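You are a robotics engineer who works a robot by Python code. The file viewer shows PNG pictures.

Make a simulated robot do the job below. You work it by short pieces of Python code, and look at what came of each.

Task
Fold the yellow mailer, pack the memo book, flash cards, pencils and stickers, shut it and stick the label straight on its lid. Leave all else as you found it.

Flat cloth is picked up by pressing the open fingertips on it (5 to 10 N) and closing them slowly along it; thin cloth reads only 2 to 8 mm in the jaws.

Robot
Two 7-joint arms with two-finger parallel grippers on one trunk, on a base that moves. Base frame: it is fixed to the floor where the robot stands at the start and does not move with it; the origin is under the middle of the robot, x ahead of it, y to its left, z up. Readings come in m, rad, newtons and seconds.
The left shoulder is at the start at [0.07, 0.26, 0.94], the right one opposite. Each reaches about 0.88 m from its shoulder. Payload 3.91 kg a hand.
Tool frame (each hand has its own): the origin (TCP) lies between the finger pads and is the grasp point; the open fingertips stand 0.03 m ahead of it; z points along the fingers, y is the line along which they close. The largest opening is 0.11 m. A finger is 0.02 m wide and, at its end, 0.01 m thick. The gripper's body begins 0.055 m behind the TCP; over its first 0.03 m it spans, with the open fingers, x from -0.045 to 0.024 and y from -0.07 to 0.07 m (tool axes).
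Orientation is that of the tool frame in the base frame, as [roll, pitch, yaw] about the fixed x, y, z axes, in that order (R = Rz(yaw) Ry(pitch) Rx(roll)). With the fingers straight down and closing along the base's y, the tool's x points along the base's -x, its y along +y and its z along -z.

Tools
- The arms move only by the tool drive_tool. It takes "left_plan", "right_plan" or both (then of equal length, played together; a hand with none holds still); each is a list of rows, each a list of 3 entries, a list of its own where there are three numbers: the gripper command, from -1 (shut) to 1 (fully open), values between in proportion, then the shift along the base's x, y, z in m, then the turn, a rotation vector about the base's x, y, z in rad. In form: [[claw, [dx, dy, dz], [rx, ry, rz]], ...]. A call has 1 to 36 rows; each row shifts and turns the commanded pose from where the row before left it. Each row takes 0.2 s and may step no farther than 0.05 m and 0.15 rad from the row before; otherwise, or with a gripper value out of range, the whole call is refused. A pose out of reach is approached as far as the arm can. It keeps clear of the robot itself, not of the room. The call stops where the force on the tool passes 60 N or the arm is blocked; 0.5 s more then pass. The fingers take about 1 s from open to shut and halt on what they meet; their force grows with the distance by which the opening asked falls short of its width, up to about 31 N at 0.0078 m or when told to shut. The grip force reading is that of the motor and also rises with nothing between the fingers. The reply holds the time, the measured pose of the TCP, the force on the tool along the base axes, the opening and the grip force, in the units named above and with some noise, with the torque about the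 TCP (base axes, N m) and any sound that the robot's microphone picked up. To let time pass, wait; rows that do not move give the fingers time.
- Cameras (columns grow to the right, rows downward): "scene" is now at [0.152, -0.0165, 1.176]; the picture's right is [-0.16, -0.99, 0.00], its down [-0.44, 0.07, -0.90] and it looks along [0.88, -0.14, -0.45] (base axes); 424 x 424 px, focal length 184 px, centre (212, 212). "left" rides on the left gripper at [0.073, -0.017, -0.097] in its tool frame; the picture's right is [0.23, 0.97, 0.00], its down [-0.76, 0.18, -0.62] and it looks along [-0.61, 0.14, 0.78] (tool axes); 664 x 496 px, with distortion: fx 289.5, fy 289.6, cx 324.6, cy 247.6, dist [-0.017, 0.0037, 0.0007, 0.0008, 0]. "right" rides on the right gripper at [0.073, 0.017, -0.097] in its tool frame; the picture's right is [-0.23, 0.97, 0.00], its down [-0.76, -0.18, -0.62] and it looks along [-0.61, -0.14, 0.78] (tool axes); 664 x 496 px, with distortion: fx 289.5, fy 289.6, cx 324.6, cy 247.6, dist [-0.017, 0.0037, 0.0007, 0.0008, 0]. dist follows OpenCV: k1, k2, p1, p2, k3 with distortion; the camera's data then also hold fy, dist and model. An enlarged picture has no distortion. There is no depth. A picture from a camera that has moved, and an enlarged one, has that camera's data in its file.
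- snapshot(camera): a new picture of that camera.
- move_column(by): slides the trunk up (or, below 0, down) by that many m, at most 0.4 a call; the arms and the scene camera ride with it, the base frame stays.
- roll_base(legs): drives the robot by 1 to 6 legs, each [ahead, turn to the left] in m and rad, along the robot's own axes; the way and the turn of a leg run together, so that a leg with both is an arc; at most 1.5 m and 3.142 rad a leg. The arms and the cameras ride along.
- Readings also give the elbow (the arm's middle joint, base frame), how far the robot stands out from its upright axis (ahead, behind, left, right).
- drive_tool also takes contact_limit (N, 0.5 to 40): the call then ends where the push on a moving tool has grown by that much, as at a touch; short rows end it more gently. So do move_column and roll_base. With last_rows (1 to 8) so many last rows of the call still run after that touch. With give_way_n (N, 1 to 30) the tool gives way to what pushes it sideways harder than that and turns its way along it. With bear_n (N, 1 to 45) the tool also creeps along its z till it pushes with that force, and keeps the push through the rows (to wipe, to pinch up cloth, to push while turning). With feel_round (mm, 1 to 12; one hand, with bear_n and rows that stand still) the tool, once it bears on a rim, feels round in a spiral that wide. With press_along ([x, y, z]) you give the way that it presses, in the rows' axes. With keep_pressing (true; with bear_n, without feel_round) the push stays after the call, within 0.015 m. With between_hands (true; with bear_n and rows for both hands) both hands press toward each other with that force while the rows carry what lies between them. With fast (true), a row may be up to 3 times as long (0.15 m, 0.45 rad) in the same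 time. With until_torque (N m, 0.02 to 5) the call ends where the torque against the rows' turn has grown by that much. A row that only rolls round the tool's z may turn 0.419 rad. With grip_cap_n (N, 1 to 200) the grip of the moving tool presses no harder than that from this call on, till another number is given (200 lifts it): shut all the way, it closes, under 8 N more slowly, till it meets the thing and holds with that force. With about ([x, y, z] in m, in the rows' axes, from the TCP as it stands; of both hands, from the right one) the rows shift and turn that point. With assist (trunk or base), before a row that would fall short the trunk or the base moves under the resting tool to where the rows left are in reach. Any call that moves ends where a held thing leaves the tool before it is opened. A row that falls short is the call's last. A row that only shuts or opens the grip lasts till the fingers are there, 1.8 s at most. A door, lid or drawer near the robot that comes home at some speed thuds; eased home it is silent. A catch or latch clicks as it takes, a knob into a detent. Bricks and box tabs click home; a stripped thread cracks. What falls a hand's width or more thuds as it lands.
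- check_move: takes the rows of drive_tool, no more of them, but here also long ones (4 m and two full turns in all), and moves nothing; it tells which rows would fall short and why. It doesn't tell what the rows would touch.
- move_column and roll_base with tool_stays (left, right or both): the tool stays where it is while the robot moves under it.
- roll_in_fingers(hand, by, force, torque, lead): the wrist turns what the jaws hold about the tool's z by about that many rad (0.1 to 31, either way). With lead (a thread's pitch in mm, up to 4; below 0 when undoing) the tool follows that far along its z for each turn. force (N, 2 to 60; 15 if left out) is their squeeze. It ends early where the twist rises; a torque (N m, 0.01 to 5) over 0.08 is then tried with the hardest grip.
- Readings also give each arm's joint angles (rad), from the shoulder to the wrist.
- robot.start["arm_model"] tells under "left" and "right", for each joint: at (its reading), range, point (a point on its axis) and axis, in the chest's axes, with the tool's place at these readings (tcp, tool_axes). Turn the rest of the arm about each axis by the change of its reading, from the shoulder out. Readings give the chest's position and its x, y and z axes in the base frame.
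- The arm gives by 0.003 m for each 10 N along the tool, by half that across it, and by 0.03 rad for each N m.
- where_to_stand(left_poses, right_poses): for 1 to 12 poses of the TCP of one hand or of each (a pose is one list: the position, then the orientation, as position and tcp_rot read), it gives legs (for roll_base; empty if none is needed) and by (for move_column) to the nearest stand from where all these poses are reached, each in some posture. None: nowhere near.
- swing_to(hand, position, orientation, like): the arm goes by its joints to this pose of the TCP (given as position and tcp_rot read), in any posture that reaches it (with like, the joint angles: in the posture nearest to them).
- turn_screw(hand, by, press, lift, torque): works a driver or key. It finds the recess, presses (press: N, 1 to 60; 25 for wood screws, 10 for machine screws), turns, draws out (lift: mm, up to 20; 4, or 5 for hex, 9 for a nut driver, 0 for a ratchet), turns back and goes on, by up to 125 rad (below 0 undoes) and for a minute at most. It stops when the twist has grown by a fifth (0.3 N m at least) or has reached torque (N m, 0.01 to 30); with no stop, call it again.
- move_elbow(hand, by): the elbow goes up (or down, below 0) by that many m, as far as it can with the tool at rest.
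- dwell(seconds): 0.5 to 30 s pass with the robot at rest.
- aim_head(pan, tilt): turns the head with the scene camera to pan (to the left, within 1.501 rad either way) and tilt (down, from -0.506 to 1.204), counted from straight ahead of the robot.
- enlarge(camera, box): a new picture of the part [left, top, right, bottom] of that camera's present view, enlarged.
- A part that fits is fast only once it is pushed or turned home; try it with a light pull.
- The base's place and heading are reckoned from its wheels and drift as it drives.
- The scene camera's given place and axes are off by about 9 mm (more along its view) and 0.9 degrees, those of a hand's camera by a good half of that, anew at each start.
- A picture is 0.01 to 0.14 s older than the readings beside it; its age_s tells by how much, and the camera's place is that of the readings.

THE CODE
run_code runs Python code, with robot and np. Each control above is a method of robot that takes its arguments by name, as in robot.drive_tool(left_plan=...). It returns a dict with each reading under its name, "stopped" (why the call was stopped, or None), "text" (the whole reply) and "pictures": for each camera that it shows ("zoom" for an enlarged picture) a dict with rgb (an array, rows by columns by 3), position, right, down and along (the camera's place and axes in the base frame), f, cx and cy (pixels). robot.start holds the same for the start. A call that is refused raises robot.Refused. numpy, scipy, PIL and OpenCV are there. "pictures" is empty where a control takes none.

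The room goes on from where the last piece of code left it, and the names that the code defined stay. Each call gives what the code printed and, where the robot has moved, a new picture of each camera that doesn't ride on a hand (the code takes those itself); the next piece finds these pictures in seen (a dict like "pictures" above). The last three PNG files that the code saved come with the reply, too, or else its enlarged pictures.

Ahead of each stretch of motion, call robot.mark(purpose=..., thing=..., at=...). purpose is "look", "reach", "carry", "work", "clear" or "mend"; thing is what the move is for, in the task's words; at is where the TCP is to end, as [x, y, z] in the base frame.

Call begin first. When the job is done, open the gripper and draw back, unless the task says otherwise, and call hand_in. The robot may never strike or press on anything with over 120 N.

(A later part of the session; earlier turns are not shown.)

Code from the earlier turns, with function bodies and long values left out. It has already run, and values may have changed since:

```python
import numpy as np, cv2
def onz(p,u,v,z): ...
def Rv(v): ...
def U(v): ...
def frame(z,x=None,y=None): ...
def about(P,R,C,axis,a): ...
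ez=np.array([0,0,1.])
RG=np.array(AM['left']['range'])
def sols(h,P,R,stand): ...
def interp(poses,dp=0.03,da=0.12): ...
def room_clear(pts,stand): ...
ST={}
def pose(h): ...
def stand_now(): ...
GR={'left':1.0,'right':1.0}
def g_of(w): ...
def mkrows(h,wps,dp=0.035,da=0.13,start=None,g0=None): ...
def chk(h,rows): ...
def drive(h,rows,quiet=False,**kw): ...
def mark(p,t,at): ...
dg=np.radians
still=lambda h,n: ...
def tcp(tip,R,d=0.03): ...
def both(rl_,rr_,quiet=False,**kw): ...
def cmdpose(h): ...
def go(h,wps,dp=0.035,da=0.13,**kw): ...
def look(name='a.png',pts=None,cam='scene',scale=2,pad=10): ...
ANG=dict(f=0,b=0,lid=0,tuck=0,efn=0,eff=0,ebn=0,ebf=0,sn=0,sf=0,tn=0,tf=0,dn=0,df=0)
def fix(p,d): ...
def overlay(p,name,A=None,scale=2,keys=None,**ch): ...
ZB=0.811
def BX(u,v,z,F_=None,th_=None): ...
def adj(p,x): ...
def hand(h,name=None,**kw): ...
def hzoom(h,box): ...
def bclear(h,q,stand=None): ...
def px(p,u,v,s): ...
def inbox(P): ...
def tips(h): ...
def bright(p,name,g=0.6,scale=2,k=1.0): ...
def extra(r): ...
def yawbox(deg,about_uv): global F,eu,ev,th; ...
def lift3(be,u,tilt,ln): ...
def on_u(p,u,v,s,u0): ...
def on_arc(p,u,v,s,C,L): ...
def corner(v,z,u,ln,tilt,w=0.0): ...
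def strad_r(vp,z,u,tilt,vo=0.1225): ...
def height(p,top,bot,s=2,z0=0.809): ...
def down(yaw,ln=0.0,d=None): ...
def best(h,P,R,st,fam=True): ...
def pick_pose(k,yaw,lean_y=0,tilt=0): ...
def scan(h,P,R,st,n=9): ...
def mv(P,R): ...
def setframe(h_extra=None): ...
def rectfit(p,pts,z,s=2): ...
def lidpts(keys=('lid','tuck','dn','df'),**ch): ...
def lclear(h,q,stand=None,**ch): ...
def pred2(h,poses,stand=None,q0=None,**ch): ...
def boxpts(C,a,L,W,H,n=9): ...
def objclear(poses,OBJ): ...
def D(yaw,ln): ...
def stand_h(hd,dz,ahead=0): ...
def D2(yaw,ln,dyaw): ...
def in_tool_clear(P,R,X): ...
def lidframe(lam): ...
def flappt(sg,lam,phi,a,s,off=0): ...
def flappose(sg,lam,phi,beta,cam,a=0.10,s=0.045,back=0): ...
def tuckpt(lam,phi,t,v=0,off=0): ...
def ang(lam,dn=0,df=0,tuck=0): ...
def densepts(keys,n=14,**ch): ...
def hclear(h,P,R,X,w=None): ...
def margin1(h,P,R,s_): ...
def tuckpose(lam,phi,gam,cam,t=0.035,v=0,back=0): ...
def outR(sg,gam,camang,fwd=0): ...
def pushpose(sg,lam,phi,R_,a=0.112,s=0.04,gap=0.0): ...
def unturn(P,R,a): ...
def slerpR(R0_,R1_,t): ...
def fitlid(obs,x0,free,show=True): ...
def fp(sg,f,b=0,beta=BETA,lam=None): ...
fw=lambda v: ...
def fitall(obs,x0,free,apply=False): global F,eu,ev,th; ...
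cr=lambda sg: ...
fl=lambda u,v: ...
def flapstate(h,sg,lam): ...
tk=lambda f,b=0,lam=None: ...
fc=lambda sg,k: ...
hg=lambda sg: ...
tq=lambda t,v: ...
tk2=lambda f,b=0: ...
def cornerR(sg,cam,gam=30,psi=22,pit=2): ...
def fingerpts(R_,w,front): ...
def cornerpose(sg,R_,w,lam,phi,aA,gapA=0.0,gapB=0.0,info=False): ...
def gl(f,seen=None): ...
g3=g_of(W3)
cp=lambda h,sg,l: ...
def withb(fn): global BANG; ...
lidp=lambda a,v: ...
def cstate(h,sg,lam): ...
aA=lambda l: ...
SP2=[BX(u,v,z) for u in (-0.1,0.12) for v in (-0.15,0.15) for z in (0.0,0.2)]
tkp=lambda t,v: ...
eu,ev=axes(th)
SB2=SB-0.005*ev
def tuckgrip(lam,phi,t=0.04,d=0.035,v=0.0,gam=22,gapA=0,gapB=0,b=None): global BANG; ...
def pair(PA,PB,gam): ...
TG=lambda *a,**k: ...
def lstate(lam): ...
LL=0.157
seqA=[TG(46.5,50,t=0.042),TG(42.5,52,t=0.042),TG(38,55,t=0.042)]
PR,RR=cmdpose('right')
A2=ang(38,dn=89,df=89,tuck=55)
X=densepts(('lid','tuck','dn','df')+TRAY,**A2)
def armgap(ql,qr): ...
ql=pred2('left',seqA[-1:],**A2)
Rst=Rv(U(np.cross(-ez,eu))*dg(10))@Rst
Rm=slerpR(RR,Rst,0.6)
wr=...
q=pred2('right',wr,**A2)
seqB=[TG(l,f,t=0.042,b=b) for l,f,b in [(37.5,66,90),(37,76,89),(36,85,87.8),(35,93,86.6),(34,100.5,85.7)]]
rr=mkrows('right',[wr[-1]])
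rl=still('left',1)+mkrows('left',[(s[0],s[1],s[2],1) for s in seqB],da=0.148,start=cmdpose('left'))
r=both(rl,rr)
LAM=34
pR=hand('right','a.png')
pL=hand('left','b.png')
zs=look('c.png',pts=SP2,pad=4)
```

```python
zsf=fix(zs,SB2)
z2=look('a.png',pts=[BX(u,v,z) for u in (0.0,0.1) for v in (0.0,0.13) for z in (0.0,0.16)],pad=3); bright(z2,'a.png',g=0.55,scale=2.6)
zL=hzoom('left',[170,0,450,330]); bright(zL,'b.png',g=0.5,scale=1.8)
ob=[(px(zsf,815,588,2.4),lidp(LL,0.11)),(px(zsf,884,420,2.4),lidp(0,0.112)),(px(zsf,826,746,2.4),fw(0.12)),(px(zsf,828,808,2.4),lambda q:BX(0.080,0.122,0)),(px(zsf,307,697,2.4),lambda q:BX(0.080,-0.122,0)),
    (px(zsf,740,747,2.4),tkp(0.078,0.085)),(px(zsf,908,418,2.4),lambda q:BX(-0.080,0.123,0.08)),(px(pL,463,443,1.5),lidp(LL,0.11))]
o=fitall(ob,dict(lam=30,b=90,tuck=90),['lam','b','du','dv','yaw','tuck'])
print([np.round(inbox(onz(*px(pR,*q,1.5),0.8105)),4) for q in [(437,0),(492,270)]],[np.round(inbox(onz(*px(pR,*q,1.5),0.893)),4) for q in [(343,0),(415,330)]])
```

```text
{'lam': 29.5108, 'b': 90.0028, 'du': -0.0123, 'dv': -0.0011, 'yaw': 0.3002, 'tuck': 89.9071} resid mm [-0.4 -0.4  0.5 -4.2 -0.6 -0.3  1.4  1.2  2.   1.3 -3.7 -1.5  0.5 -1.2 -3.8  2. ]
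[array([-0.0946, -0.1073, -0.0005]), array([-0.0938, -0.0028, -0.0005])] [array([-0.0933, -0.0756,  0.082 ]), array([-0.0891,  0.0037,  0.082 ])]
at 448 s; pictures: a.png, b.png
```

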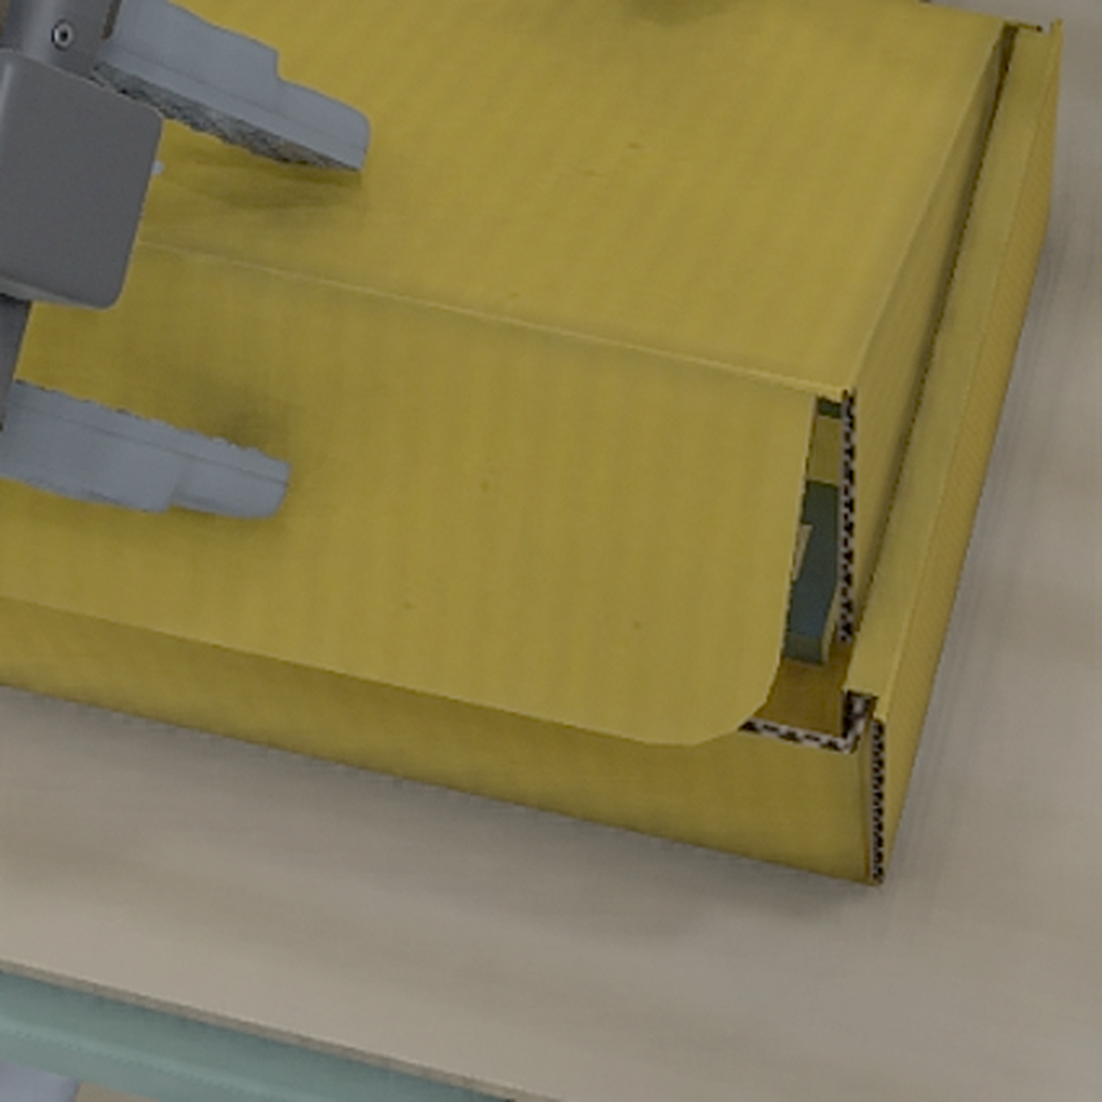

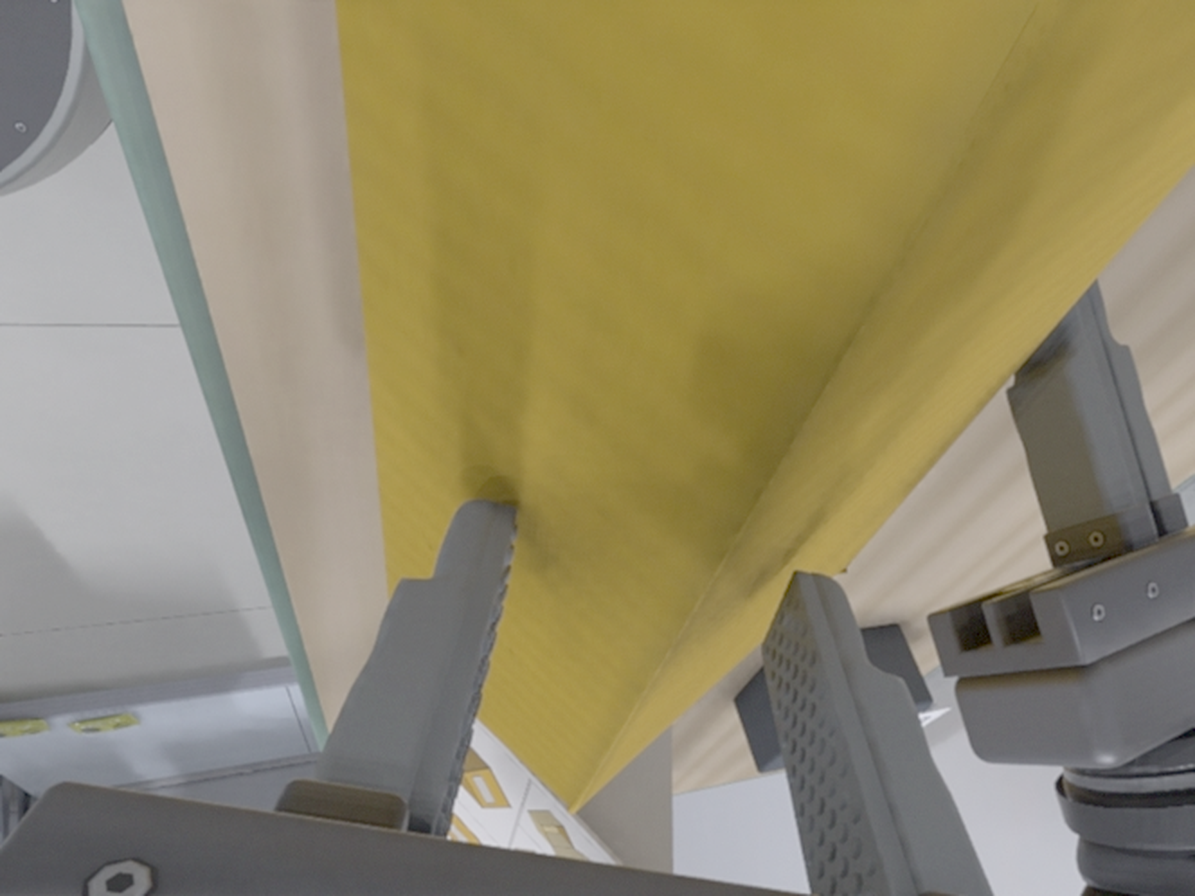

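```python
o=fitall(ob,dict(lam=30,b=90,tuck=90),['lam','b','du','dv','yaw','tuck'],apply=True)
LAM=o['lam']; BANG=90.0; lstate(LAM)
seqC=[TG(31,98,t=0.043,d=0.036),TG(32,106.5,t=0.043,d=0.036)]
print([round((s[2]+1)*0.055,4) for s in seqC],np.round(inbox(seqC[-1][0])-inbox(pose('left')[0]),4))
gC=g_of(0.0485)
rl=mkrows('left',[(seqC[0][0],seqC[0][1],GR['left'],1),(seqC[1][0],seqC[1][1],gC,2)],start=cmdpose('left'))
mark('work','tuck flap of the mailer',seqC[-1][0])
r=drive('left',rl); extra(r); LAM=32; ANG.update(ang(LAM,dn=89,df=89,tuck=106)); lstate(LAM); print(ST['right_ft_force'],tips('right'))
pL=hand('left','b.png'); zs=look('c.png',pts=SP2,pad=4); overlay(fix(zs,SB2),'c.png',scale=2.4,keys=('lid','tuck','f'))
z2=look('a.png',pts=[BX(u,v,z) for u in (0.0,0.1) for v in (0.0,0.13) for z in (0.0,0.16)],pad=3); bright(z2,'a.png',g=0.55,scale=2.6)
```

```text
{'lam': 29.5108, 'b': 90.0028, 'du': -0.0123, 'dv': -0.0011, 'yaw': 0.3002, 'tuck': 89.9071} resid mm [-0.4 -0.4  0.5 -4.2 -0.6 -0.3  1.4  1.2  2.   1.3 -3.7 -1.5  0.5 -1.2 -3.8  2. ]
front finger: t 0.0345 phi 88.1 v 0.001 z 0.130 | rear: d 0.0296 gap 0.0045
[0.0544, 0.05] [-0.0052 -0.0013 -0.0059]
t=449.4 stopped=None
 left p=[0.5968 0.2394 0.973 ] e=[2.617 0.382 1.322] F=[-4.8, -0.4, 2.6] T=[0.01, 0.23, -0.04] open=0.0492 gf=1.6
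   q=[ 1.31  0.72 -1.73  2.2  -0.73 -0.55  0.81] elbow=[0.44 0.59 1.23]
 chest z 1.312 base [0.1861, 0.0395, 0.212] | left joints allow a turn about the tool's z of: [3.84, -2.094]
[]
front finger: t 0.0429 phi 104.3 v -0.001 z 0.124 | rear: d 0.0340 gap -0.0010
[3.6, -1.3, -0.3] [array([-0.0847,  0.0046,  0.0591]), array([-0.0937,  0.0047,  0.0576])]
at 449 s; pictures: scene, b.png, c.png, a.png
```

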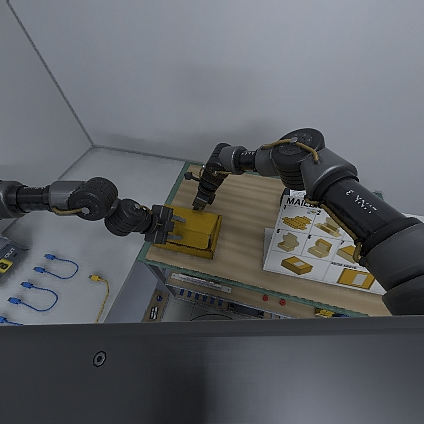

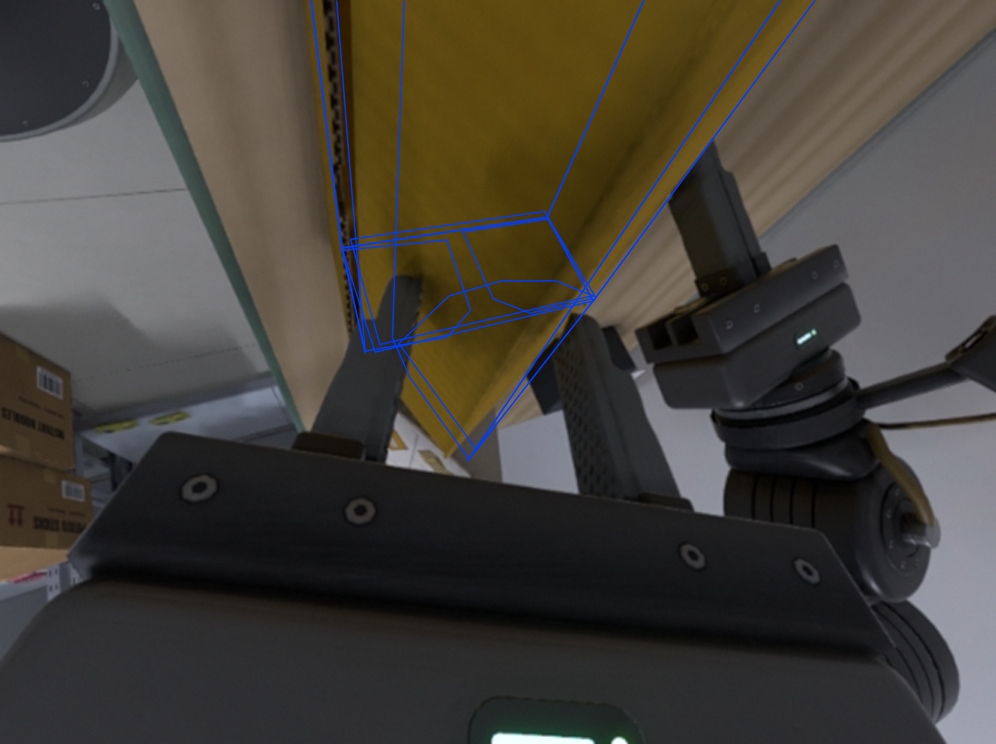

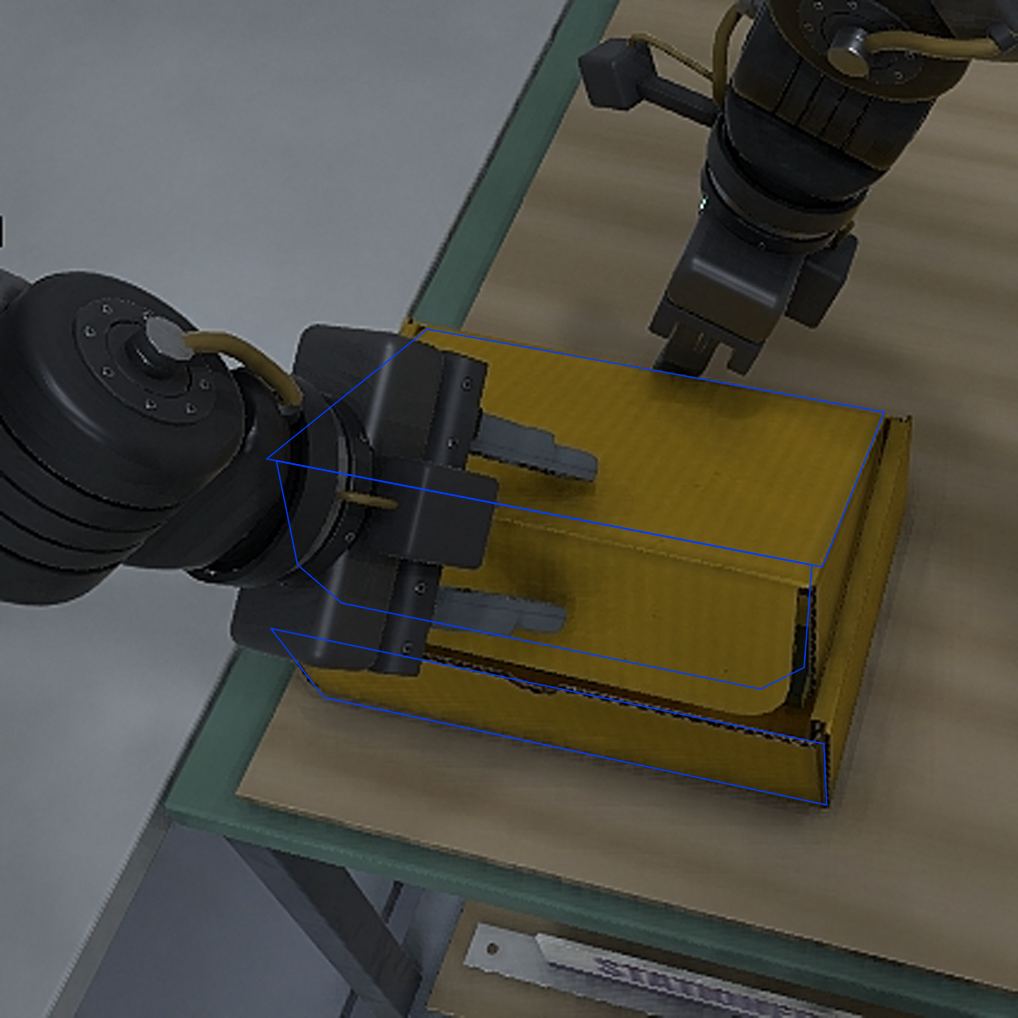

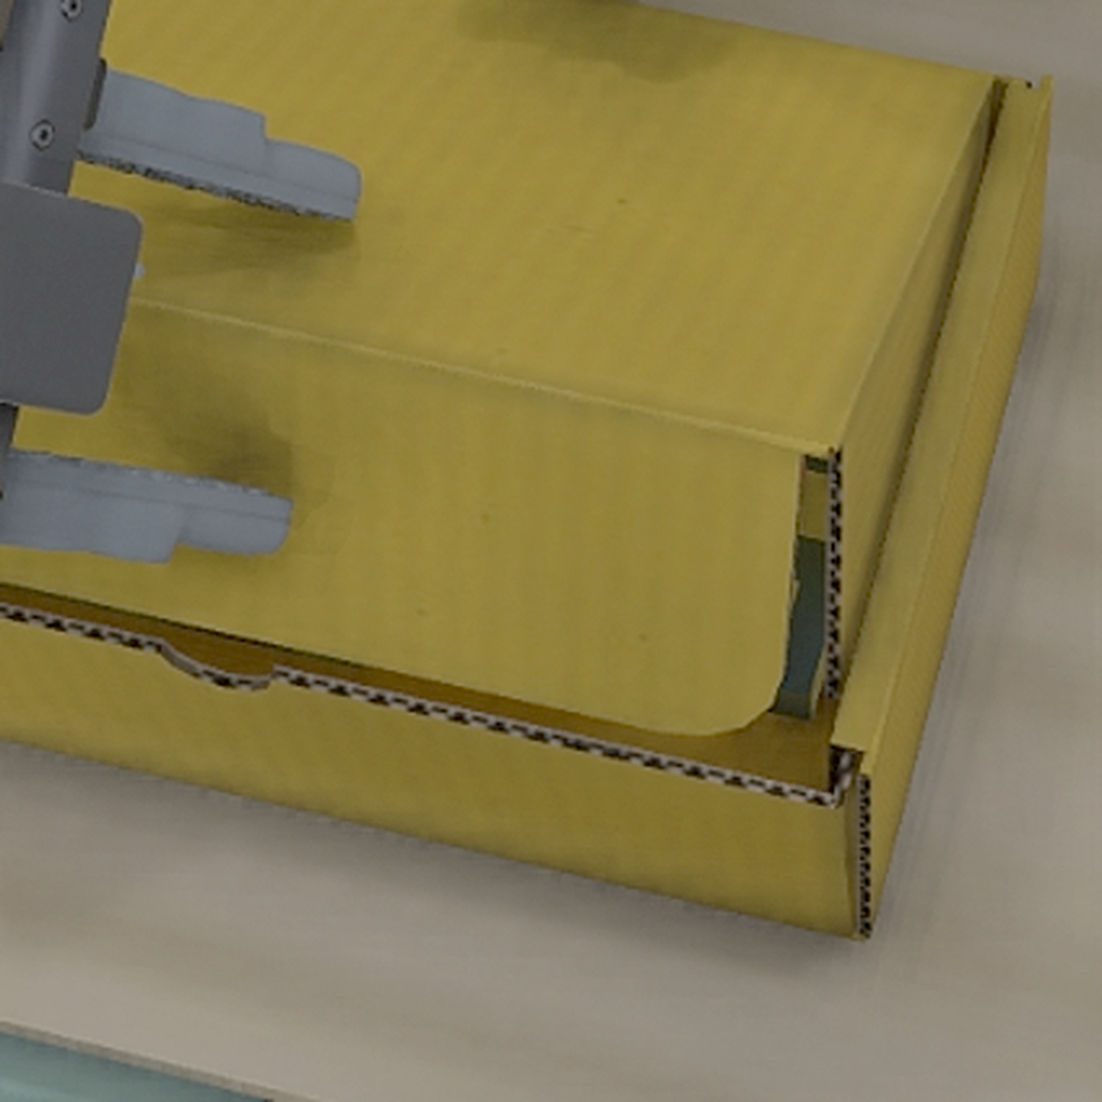

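```python
PL,RL=cmdpose('left'); H,ea,en=lidframe(32); ax=np.cross(ea,en)
ws=[(*about(PL,RL,H,ax,dg(a)),gC,1) for a in (2.5,5,7.5,10)]
P1,R1=ws[-1][:2]; print('lowest finger point',(P1+fingerpts(R1,0.049,True))[:,2].min()-ZB)
rows=mkrows('left',ws,start=(PL,RL)); chk('left',rows)
mark('work','lid of the mailer',P1)
r=drive('left',rows); extra(r); LAM=22; ANG.update(ang(LAM,dn=89,df=89,tuck=104)); lstate(LAM); print(ST['right_ft_force'])
pL=hand('left','b.png')
z2=look('a.png',pts=[BX(u,v,z) for u in (-0.02,0.1) for v in (-0.05,0.13) for z in (0.0,0.16)],pad=3); bright(z2,'a.png',g=0.55,scale=2.6)
```

```text
lowest finger point 0.09187554360422623
check left 4 : every row is in reach
t=450.6 stopped=None
 left p=[0.585  0.2386 0.9468] e=[2.437 0.337 1.256] F=[-3.8, -0.2, 1.1] T=[0.02, 0.09, -0.02] open=0.0492 gf=2.7
   q=[ 1.09  0.79 -1.71  2.23 -0.43 -0.74  0.4 ] elbow=[0.4  0.6  1.17]
 chest z 1.312 base [0.1861, 0.0395, 0.212] | left joints allow a turn about the tool's z of: [3.316, -2.618]
[]
front finger: t 0.0436 phi 104.5 v 0.000 z 0.097 | rear: d 0.0343 gap -0.0016
[3.6, 0.1, -0.9]
at 451 s; pictures: scene, b.png, a.png
```

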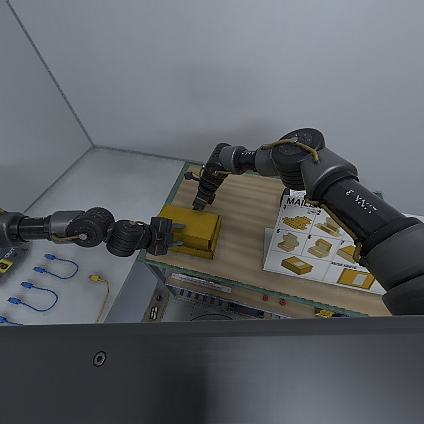

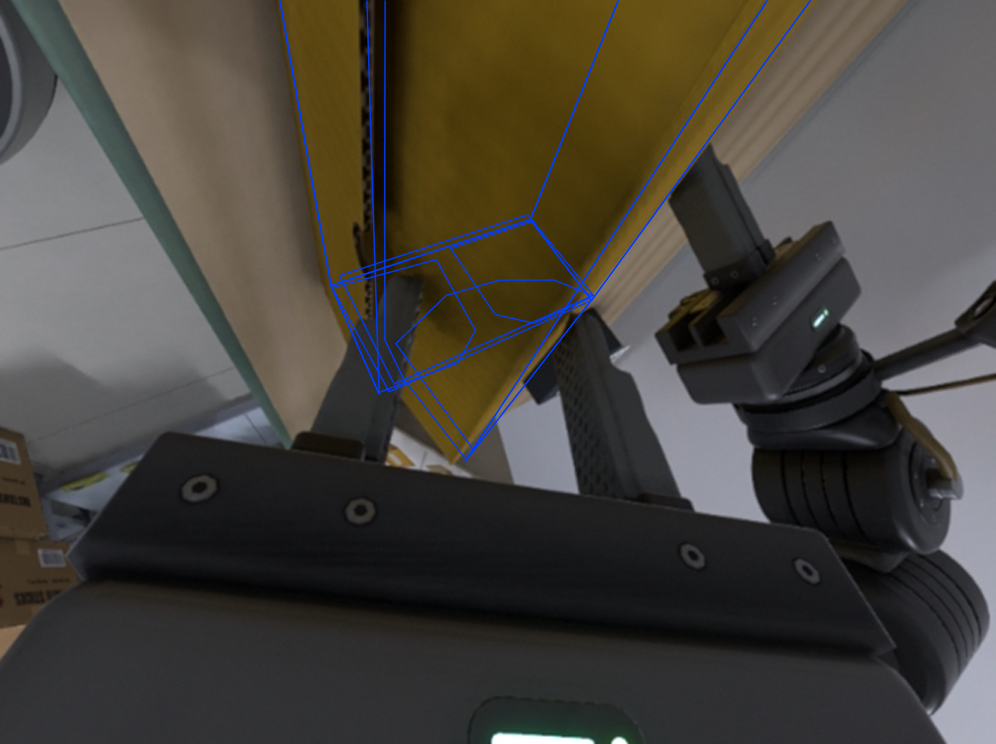

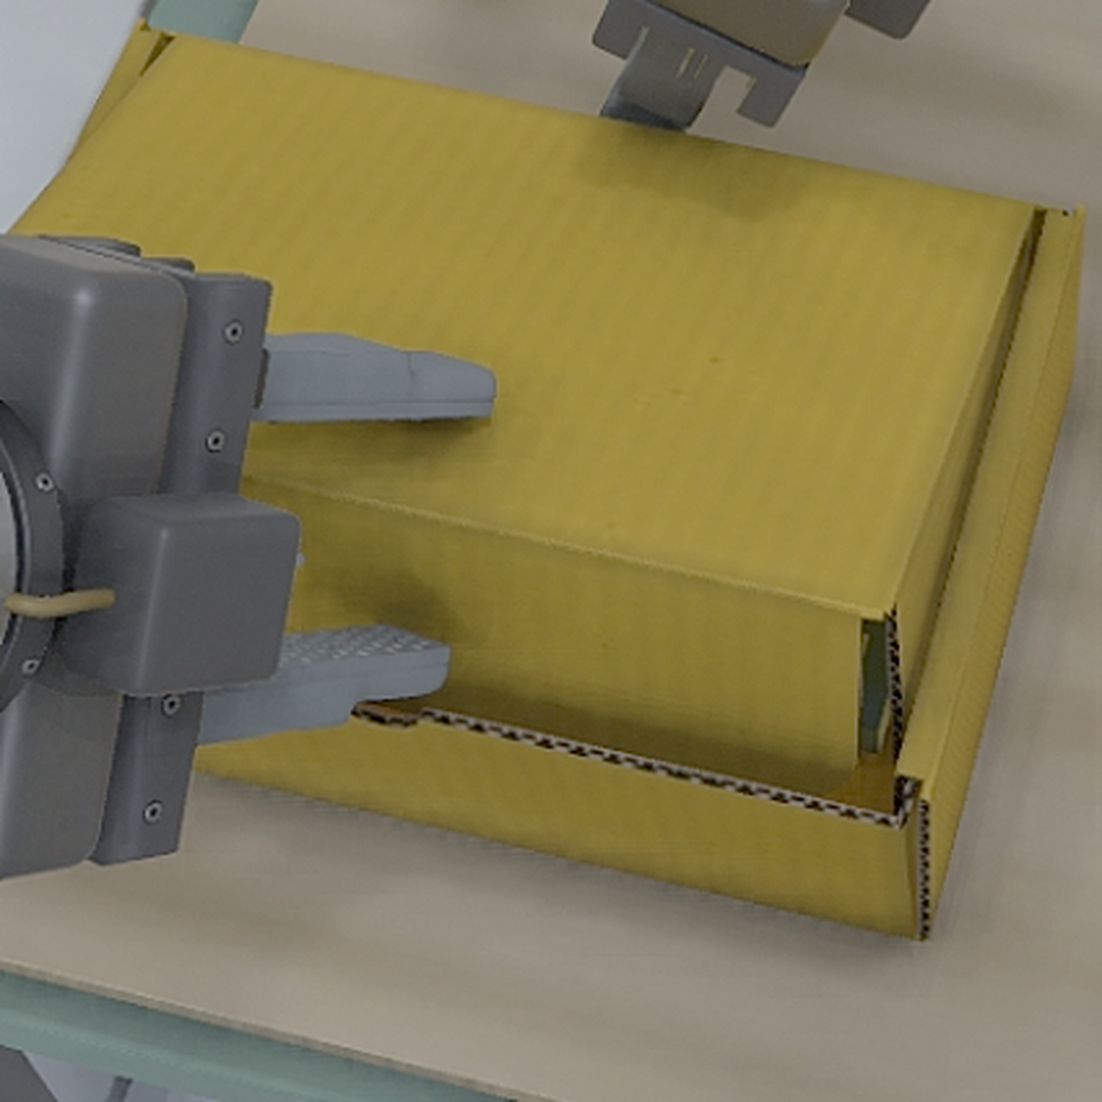

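```python
def lidpress(lam,pit,w,d=0.035,v=0.0,gam=25):
    H_,ea_,en_=lidframe(lam); PB=H_+(LL-d)*ea_+v*ev-0.0015*en_
    return pair(PB+w*(np.cos(dg(pit))*eu-np.sin(dg(pit))*ez),PB,gam)
P,R=pose('left'); y=R[:,1]*np.sign(R[:,1]@eu); print('pitch now',np.degrees(np.arctan2(-y[2],y@eu)))
seqD=[lidpress(l,p_,0.0485) for l,p_ in [(21,34),(19.5,26),(17.5,18),(15,10),(12,2.5),(8.5,-3.5),(5,-8)]]
for s in seqD: print(np.round(inbox(s[0]+fingerpts(s[1],0.049,True)[(fingerpts(s[1],0.049,True))[:,2].argmin()]),3),end=' ')
rows=mkrows('left',[(s[0],s[1],gC,1) for s in seqD],da=0.149,start=cmdpose('left')); chk('left',rows)
end=lidpress(-4,-8,0.0485)
mark('work','lid of the mailer',end[0])
r=drive('left',rows); extra(r)
r=go('left',[(end[0],end[1],gC)],dp=0.003,contact_limit=8); extra(r)
P,R=pose('left'); pb=P+R@[0.008,-np.sign(R[:,1]@eu)*0.0245,0.029]; print('rear fingertip',np.round(inbox(pb),4),ST['right_ft_force'])
LAM=0; ANG.update(ang(0,dn=89,df=89,tuck=88))
pL=hand('left','b.png')
z2=look('a.png',pts=[BX(u,v,z) for u in (-0.09,0.1) for v in (-0.13,0.13) for z in (0.0,0.1)],pad=3); bright(z2,'a.png',g=0.55,scale=2.6)
```

```text
pitch now 37.68440836829346
[ 0.082 -0.001  0.094] [ 0.087 -0.001  0.098] [ 0.092 -0.001  0.101] [ 0.095 -0.001  0.104] [ 0.098 -0.001  0.105] [ 0.09  -0.001  0.104] [ 0.091 -0.001  0.1  ] check left 7 : every row is in reach
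t=451.7 stopped=stopped in row 4 (left hand): the held thing left the tool; the commanded pose is now the measured one
 left p=[0.5859 0.2407 0.9517] e=[2.645 0.396 1.339] F=[0.1, 0.8, -0.1] T=[-0.02, 0.01, -0.01] open=0.0486 gf=0.0
   q=[ 1.25  0.72 -1.74  2.18 -0.7  -0.56  0.77] elbow=[0.43 0.59 1.21]
 chest z 1.313 base [0.1861, 0.0395, 0.212] | left joints allow a turn about the tool's z of: [3.84, -2.269] | stopped in row 4 (left hand): the held thing left the tool; the commanded pose is now the measured one
['stopped in row 4 (left hand): the held thing left the tool; the commanded pose is now the measured one']
t=454.7 stopped=stopped in row 12 (left hand): the force on the tool changed by as much as was asked; the commanded pose now lies on the row's line, as far along as the tool got
 left p=[0.5976 0.2372 0.9262] e=[-3.049  0.439  1.586] F=[-0.3, -0.7, 1.3] T=[-0.05, -0.03, -0.04] open=0.0484 gf=0.1
   q=[ 1.35  0.52 -1.77  1.8  -0.97  0.04  1.01] elbow=[0.49 0.54 1.24]
 chest z 1.315 base [0.1861, 0.0395, 0.212] | left joints allow a turn about the tool's z of: [4.189, -2.094] | stopped in row 12 (left hand): the force on the tool changed by as much as was asked; the commanded pose now lies on the row's line, as far along as the tool got
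[]
rear fingertip [0.0378 0.0017 0.0836] [-0.4, 1.2, -0.4]
at 455 s; pictures: scene, b.png, a.png
```

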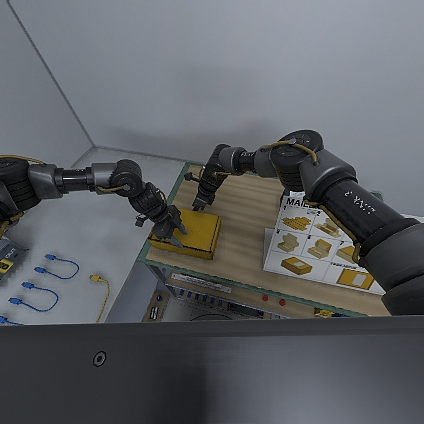

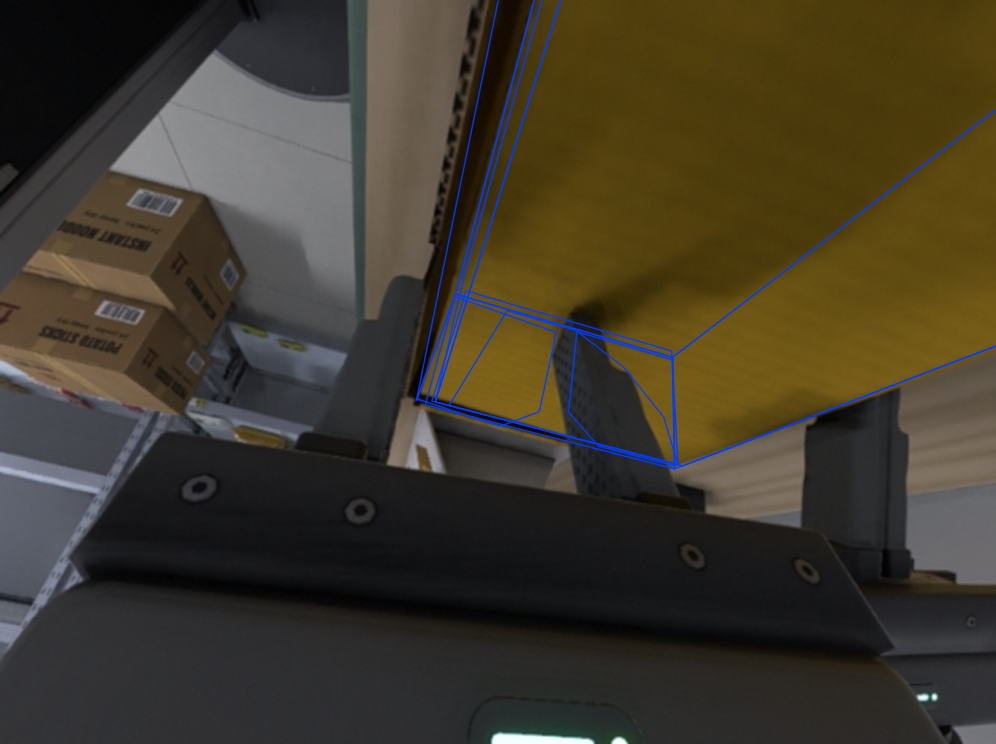

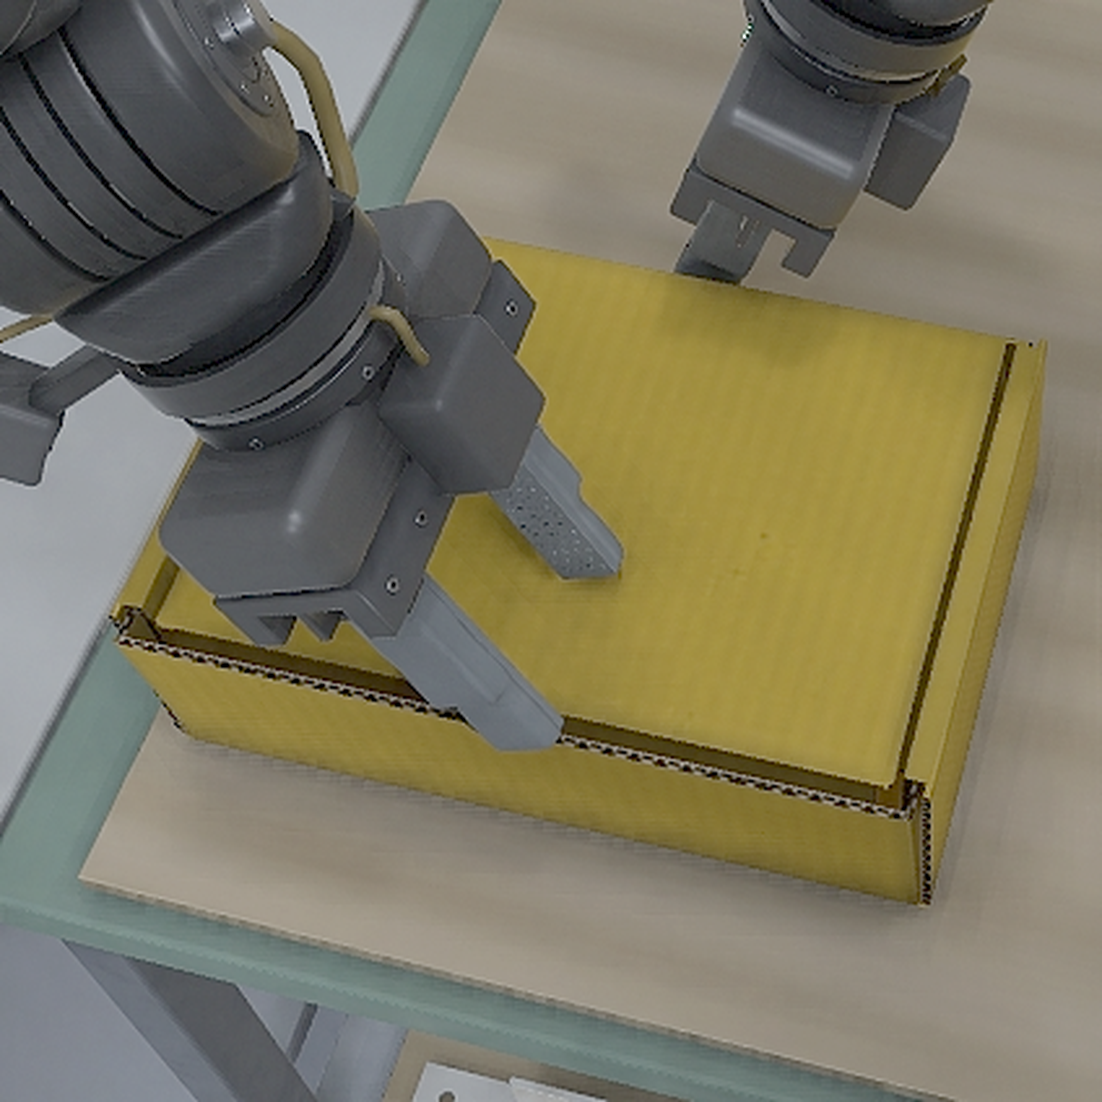

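```python
st=stand_now()
ld=np.array([np.cos(dg(-3.7)),np.sin(dg(-3.7)),0]); lw=np.cross(ez,ld)   # label's long axis (away) and its left
LFL=np.array([0.9750,-0.1845,0.886])
def pickpose(tilt,psi,cam,ins=0.018,e=0.0105,back=0):
    d=-np.cos(dg(psi))*lw-np.sin(dg(psi))*ld; z=np.cos(dg(tilt))*d-np.sin(dg(tilt))*ez
    R_=frame(z,x=cam*np.cross(ez,d)); T=LFL-e*ld-ins*lw
    return tcp(T,R_)-back*z,R_
def placepose(side,tilt,cam,hgt=0.013,ins=0.018,e=0.0105,psi=0):
    d=-side*ev; d=np.cos(dg(psi))*d-np.sin(dg(psi))*side*eu; z=np.cos(dg(tilt))*d-np.sin(dg(tilt))*ez
    R_=frame(z,x=cam*np.cross(ez,d)); T=BX(side*(0.057-e),0.023+side*(0.038-ins),0.083+hgt)
    return tcp(T,R_),R_
def bestany(h,P,R,s_):
    Q,pts=sols(h,P,R,s_)
    if len(Q)==0: return None
    m=np.minimum(np.minimum(Q-RG[:,0],RG[:,1]-Q).min(1),room_clear(pts,s_)*8+0.05); j=m.argmax(); return round(float(m[j]),2),np.round(Q[j],1).tolist(),bclear(h,Q[j],s_)[0]
print('pick')
for h,hds in (('right',(0.7,0.9,1.1,1.3)),('left',(-0.4,-0.6,-0.8))):
    for hd in hds:
        for cz in (1.31,1.21,1.11):
            for cam in (1,-1):
                b=bestany(h,*pickpose(5,0,cam),(st[0],st[1],hd,cz))
                if b and b[0]>0.05: print(h,hd,cz,cam,b)
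```

```text
pick
right 0.7 1.21 1 (0.28, [1.1, 0.1, 2.1, 0.7, -0.6, 1.4, 0.0], 0.033)
right 0.7 1.21 -1 (0.28, [1.2, 0.1, 2.0, 0.8, -0.1, 1.4, -2.7], 0.049)
right 0.7 1.11 1 (0.28, [1.4, 0.0, 2.1, 1.1, -0.5, 1.2, 0.0], 0.066)
right 0.7 1.11 -1 (0.28, [1.3, -0.0, 1.7, 1.1, 0.4, 1.2, -2.4], 0.069)
right 0.9 1.31 1 (0.28, [0.9, 0.4, 2.2, 0.5, -0.2, 1.4, 0.5], 0.045)
right 0.9 1.31 -1 (0.28, [0.9, 0.4, 2.2, 0.4, -0.2, 1.4, -2.6], 0.045)
right 0.9 1.21 1 (0.28, [1.2, 0.3, 2.3, 1.0, -0.5, 1.1, 0.2], 0.087)
right 0.9 1.21 -1 (0.28, [1.2, 0.2, 2.1, 1.0, -0.1, 1.1, -2.7], 0.094)
right 0.9 1.11 1 (0.28, [1.1, 0.2, 1.3, 1.1, 1.2, 0.8, 1.2], 0.066)
right 0.9 1.11 -1 (0.28, [1.1, 0.2, 1.3, 1.1, 1.2, 0.8, -2.0], 0.066)
right 1.1 1.31 1 (0.28, [0.9, 0.5, 2.3, 0.7, 0.2, 1.2, 0.8], 0.1)
right 1.1 1.31 -1 (0.28, [0.9, 0.5, 2.3, 0.7, 0.2, 1.2, -2.4], 0.1)
right 1.1 1.21 1 (0.28, [0.9, 0.5, 1.6, 0.9, 1.1, 0.8, 1.4], 0.1)
right 1.1 1.21 -1 (0.28, [0.9, 0.5, 1.6, 0.9, 1.1, 0.8, -1.8], 0.101)
right 1.1 1.11 1 (0.28, [1.0, 0.4, 1.4, 1.2, 1.1, 0.7, 1.0], 0.094)
right 1.1 1.11 -1 (0.28, [1.0, 0.4, 1.4, 1.2, 1.1, 0.7, -2.1], 0.094)
right 1.3 1.31 1 (0.27, [0.6, 0.8, 2.3, 0.5, 0.8, 1.1, 1.3], 0.106)
right 1.3 1.31 -1 (0.27, [0.6, 0.8, 2.3, 0.6, 0.8, 1.1, -1.8], 0.107)
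right 1.3 1.21 1 (0.28, [0.7, 0.6, 1.7, 1.0, 1.1, 0.7, 1.3], 0.13)
right 1.3 1.21 -1 (0.28, [0.7, 0.6, 1.8, 1.0, 1.1, 0.7, -1.8], 0.131)
right 1.3 1.11 1 (0.28, [0.8, 0.6, 1.5, 1.3, 1.1, 0.5, 1.0], 0.126)
right 1.3 1.11 -1 (0.28, [0.8, 0.6, 1.6, 1.3, 1.0, 0.6, -2.2], 0.132)
left -0.6 1.21 1 (0.23, [1.1, 0.4, -1.4, 0.3, 0.0, 1.2, -0.4], 0.136)
left -0.6 1.21 -1 (0.23, [1.1, 0.4, -1.4, 0.3, 0.0, 1.2, 2.7], 0.136)
left -0.6 1.11 1 (0.28, [1.3, -0.0, 1.5, 0.7, 0.8, -1.7, 2.2], 0.034)
left -0.6 1.11 -1 (0.28, [1.3, -0.0, 1.5, 0.7, 0.8, -1.7, -0.9], 0.035)
left -0.8 1.21 1 (0.28, [1.1, 0.2, 1.7, 0.6, 0.9, -1.7, 1.9], 0.035)
left -0.8 1.21 -1 (0.28, [1.1, 0.2, 1.7, 0.6, 0.9, -1.7, -1.2], 0.036)
left -0.8 1.11 1 (0.28, [0.8, 0.7, -0.1, 0.9, -1.2, 0.4, -1.2], 0.19)
left -0.8 1.11 -1 (0.28, [0.8, 0.7, -0.1, 0.9, -1.2, 0.4, 2.0], 0.191)
at 455 s; pictures: none, as the robot has not moved
```

```python
def placeL(tilt,ins=0.015,e=0.007,vc=0.023,uc=0.0,hgt=0.0,zl=0.0835):
    z=np.cos(dg(tilt))*ev-np.sin(dg(tilt))*ez; R_=frame(z,x=-eu)
    T=BX(uc-(0.057-e),vc+0.038,zl+hgt)-(0.076-ins)*z
    return tcp(T,R_),R_
def pinR(ln,fw_,cam=1):
    R_=frame(-ez,x=cam*ev); R_=Rv(U(np.cross(-ez,-ev))*dg(ln))@R_; return Rv(U(np.cross(-ez,-eu))*dg(fw_))@R_
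def bestf(h,P,R,s_,fam=lambda Q:Q[:,2]<0.3):
    Q,pts=sols(h,P,R,s_)
    if len(Q)==0: return None
    k=fam(Q); Q=Q[k]; pts=pts[k]
    if len(Q)==0: return None
    m=np.minimum(np.minimum(Q-RG[:,0],RG[:,1]-Q).min(1),room_clear(pts,s_)*8+0.1); j=m.argmax(); return round(float(m[j]),2),np.round(Q[j],1).tolist()
for hd in (-0.5,-0.6,-0.7,-0.8):
    for cz in (1.24,1.18,1.12,1.06):
        s_=(st[0],st[1],hd,cz)
        pin=[bestf('right',tcp(BX(0.0,0.055,0.09),pinR(l,f,c)),pinR(l,f,c),s_) for l,f,c in ((20,0,1),(40,0,1),(55,0,1))]
        print(hd,cz,'pick',bestf('left',*pickpose(6,0,1,ins=0.015,e=0.007),s_),'place',bestf('left',*placeL(30),s_),'pin',[None if p_ is None else p_[0] for p_ in pin])
```

```text
-0.5 1.24 pick None place (0.55, [-0.5, 1.8, -0.6, 2.0, 0.3, 0.6, -0.6]) pin [None, None, 0.04]
-0.5 1.18 pick None place (0.46, [-0.5, 2.1, -0.7, 2.1, 0.7, 0.6, -0.4]) pin [None, None, 0.06]
-0.5 1.12 pick (0.36, [1.2, 0.4, -1.3, 0.5, -0.4, 1.0, -0.6]) place (0.41, [2.1, 1.9, -2.0, 2.1, -0.9, 0.6, -0.6]) pin [None, None, 0.07]
-0.5 1.06 pick (0.36, [1.3, 0.4, -1.1, 0.5, -0.8, 0.8, -0.9]) place (0.37, [1.9, 1.9, -1.7, 2.1, -0.9, 0.7, -0.5]) pin [None, None, 0.08]
-0.6 1.24 pick None place (0.54, [-0.6, 1.9, -0.9, 2.0, 0.7, 0.6, -0.5]) pin [None, None, None]
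-0.6 1.18 pick (0.36, [1.1, 0.5, -1.3, 0.5, -0.3, 1.0, -0.7]) place (0.45, [2.1, 2.1, -2.1, 2.1, -1.0, 0.6, -0.8]) pin [None, None, None]
-0.6 1.12 pick (0.36, [1.2, 0.5, -0.9, 0.5, -0.9, 0.8, -1.2]) place (0.39, [2.0, 2.1, -1.9, 2.1, -1.0, 0.6, -0.6]) pin [None, None, None]
-0.6 1.06 pick (0.36, [1.2, 0.5, -0.6, 0.6, -1.1, 0.6, -1.2]) place (0.35, [2.0, 2.0, -1.6, 2.2, -1.1, 0.7, -0.5]) pin [None, None, None]
-0.7 1.24 pick (0.36, [1.0, 0.5, -1.2, 0.4, -0.2, 1.1, -0.7]) place (0.54, [-0.3, 1.9, -1.2, 2.0, 0.8, 0.6, -0.6]) pin [None, None, None]
-0.7 1.18 pick (0.36, [1.1, 0.6, -0.8, 0.4, -0.9, 0.8, -1.2]) place (0.45, [-0.4, 2.1, -1.3, 2.1, 1.0, 0.6, -0.5]) pin [None, None, None]
-0.7 1.12 pick (0.36, [1.0, 0.6, -0.5, 0.7, -1.1, 0.5, -1.2]) place (0.37, [-0.0, 2.2, -1.4, 2.1, 0.8, 0.7, -0.4]) pin [None, None, None]
-0.7 1.06 pick (0.36, [1.0, 0.7, -0.4, 0.9, -1.1, 0.5, -1.0]) place (0.34, [1.9, 2.2, -1.5, 2.2, -1.1, 0.8, -0.5]) pin [None, None, None]
-0.8 1.24 pick (0.36, [0.9, 0.7, -0.9, 0.4, -0.7, 1.0, -1.2]) place (0.55, [0.0, 1.9, -1.7, 2.0, 0.9, 0.6, -0.6]) pin [None, None, None]
-0.8 1.18 pick (0.36, [0.9, 0.7, -0.4, 0.6, -1.1, 0.6, -1.3]) place (0.45, [-0.0, 2.0, -1.7, 2.1, 0.9, 0.7, -0.5]) pin [None, None, None]
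-0.8 1.12 pick (0.36, [0.8, 0.7, -0.3, 0.9, -1.1, 0.5, -1.2]) place (0.38, [-0.1, 2.2, -1.7, 2.1, 1.1, 0.8, -0.5]) pin [None, None, None]
-0.8 1.06 pick (0.36, [0.8, 0.9, -0.4, 1.1, -0.9, 0.5, -0.8]) place (0.23, [0.1, 2.3, -1.7, 2.2, 1.0, 0.8, -0.3]) pin [None, None, None]
at 455 s; pictures: none, as the robot has not moved
```

```python
PL,RL=cmdpose('left'); PR,RR=cmdpose('right')
l1=(PL+0.06*ez-0.035*ev,RL); r1=(PR-0.010*eu+0.012*ez,RR); r2=(PR-0.012*eu+0.075*ez+0.035*ev,RR)
rl=mkrows('left',[(*l1,g_of(0.04),4)],start=(PL,RL)); rr=mkrows('right',[(*r1,-1,1),(*r2,-1,3)],start=(PR,RR))
mark('clear','lid of the mailer',l1[0])
r=both(rl,rr); extra(r)
SP3=[BX(u,v,z) for u in (-0.09,0.1) for v in (-0.13,0.13) for z in (0.0,0.1)]
z2=look('a.png',pts=SP3,pad=3); bright(z2,'a.png',g=0.55,scale=2.6)
pL=hand('left','b.png'); pR=hand('right','c.png')
```

```text
t=456.5 stopped=None
 left p=[0.5967 0.2733 0.9828] e=[-3.039  0.435  1.587] F=[0.2, 0.4, 0.1] T=[-0.07, -0.04, 0.02] open=0.0406 gf=0.0
   q=[ 1.46  0.62 -1.72  1.88 -1.06  0.15  1.04] elbow=[0.48 0.56 1.28]
 right p=[0.7604 0.1782 0.9719] e=[-2.955 -0.372  1.466] F=[0.0, 0.5, -0.2] T=[0.02, 0.01, 0.0] open=0.0001 gf=24.6
   q=[ 1.59  0.05 -2.06  1.17 -0.74  0.41 -1.58] elbow=[ 0.68 -0.11  1.31]
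 chest z 1.316 base [0.1861, 0.0395, 0.212] | left joints allow a turn about the tool's z of: [4.189, -1.92] | right joints allow a turn about the tool's z of: [5.061, -1.745]
[]
at 457 s; pictures: scene, a.png, b.png, c.png
```

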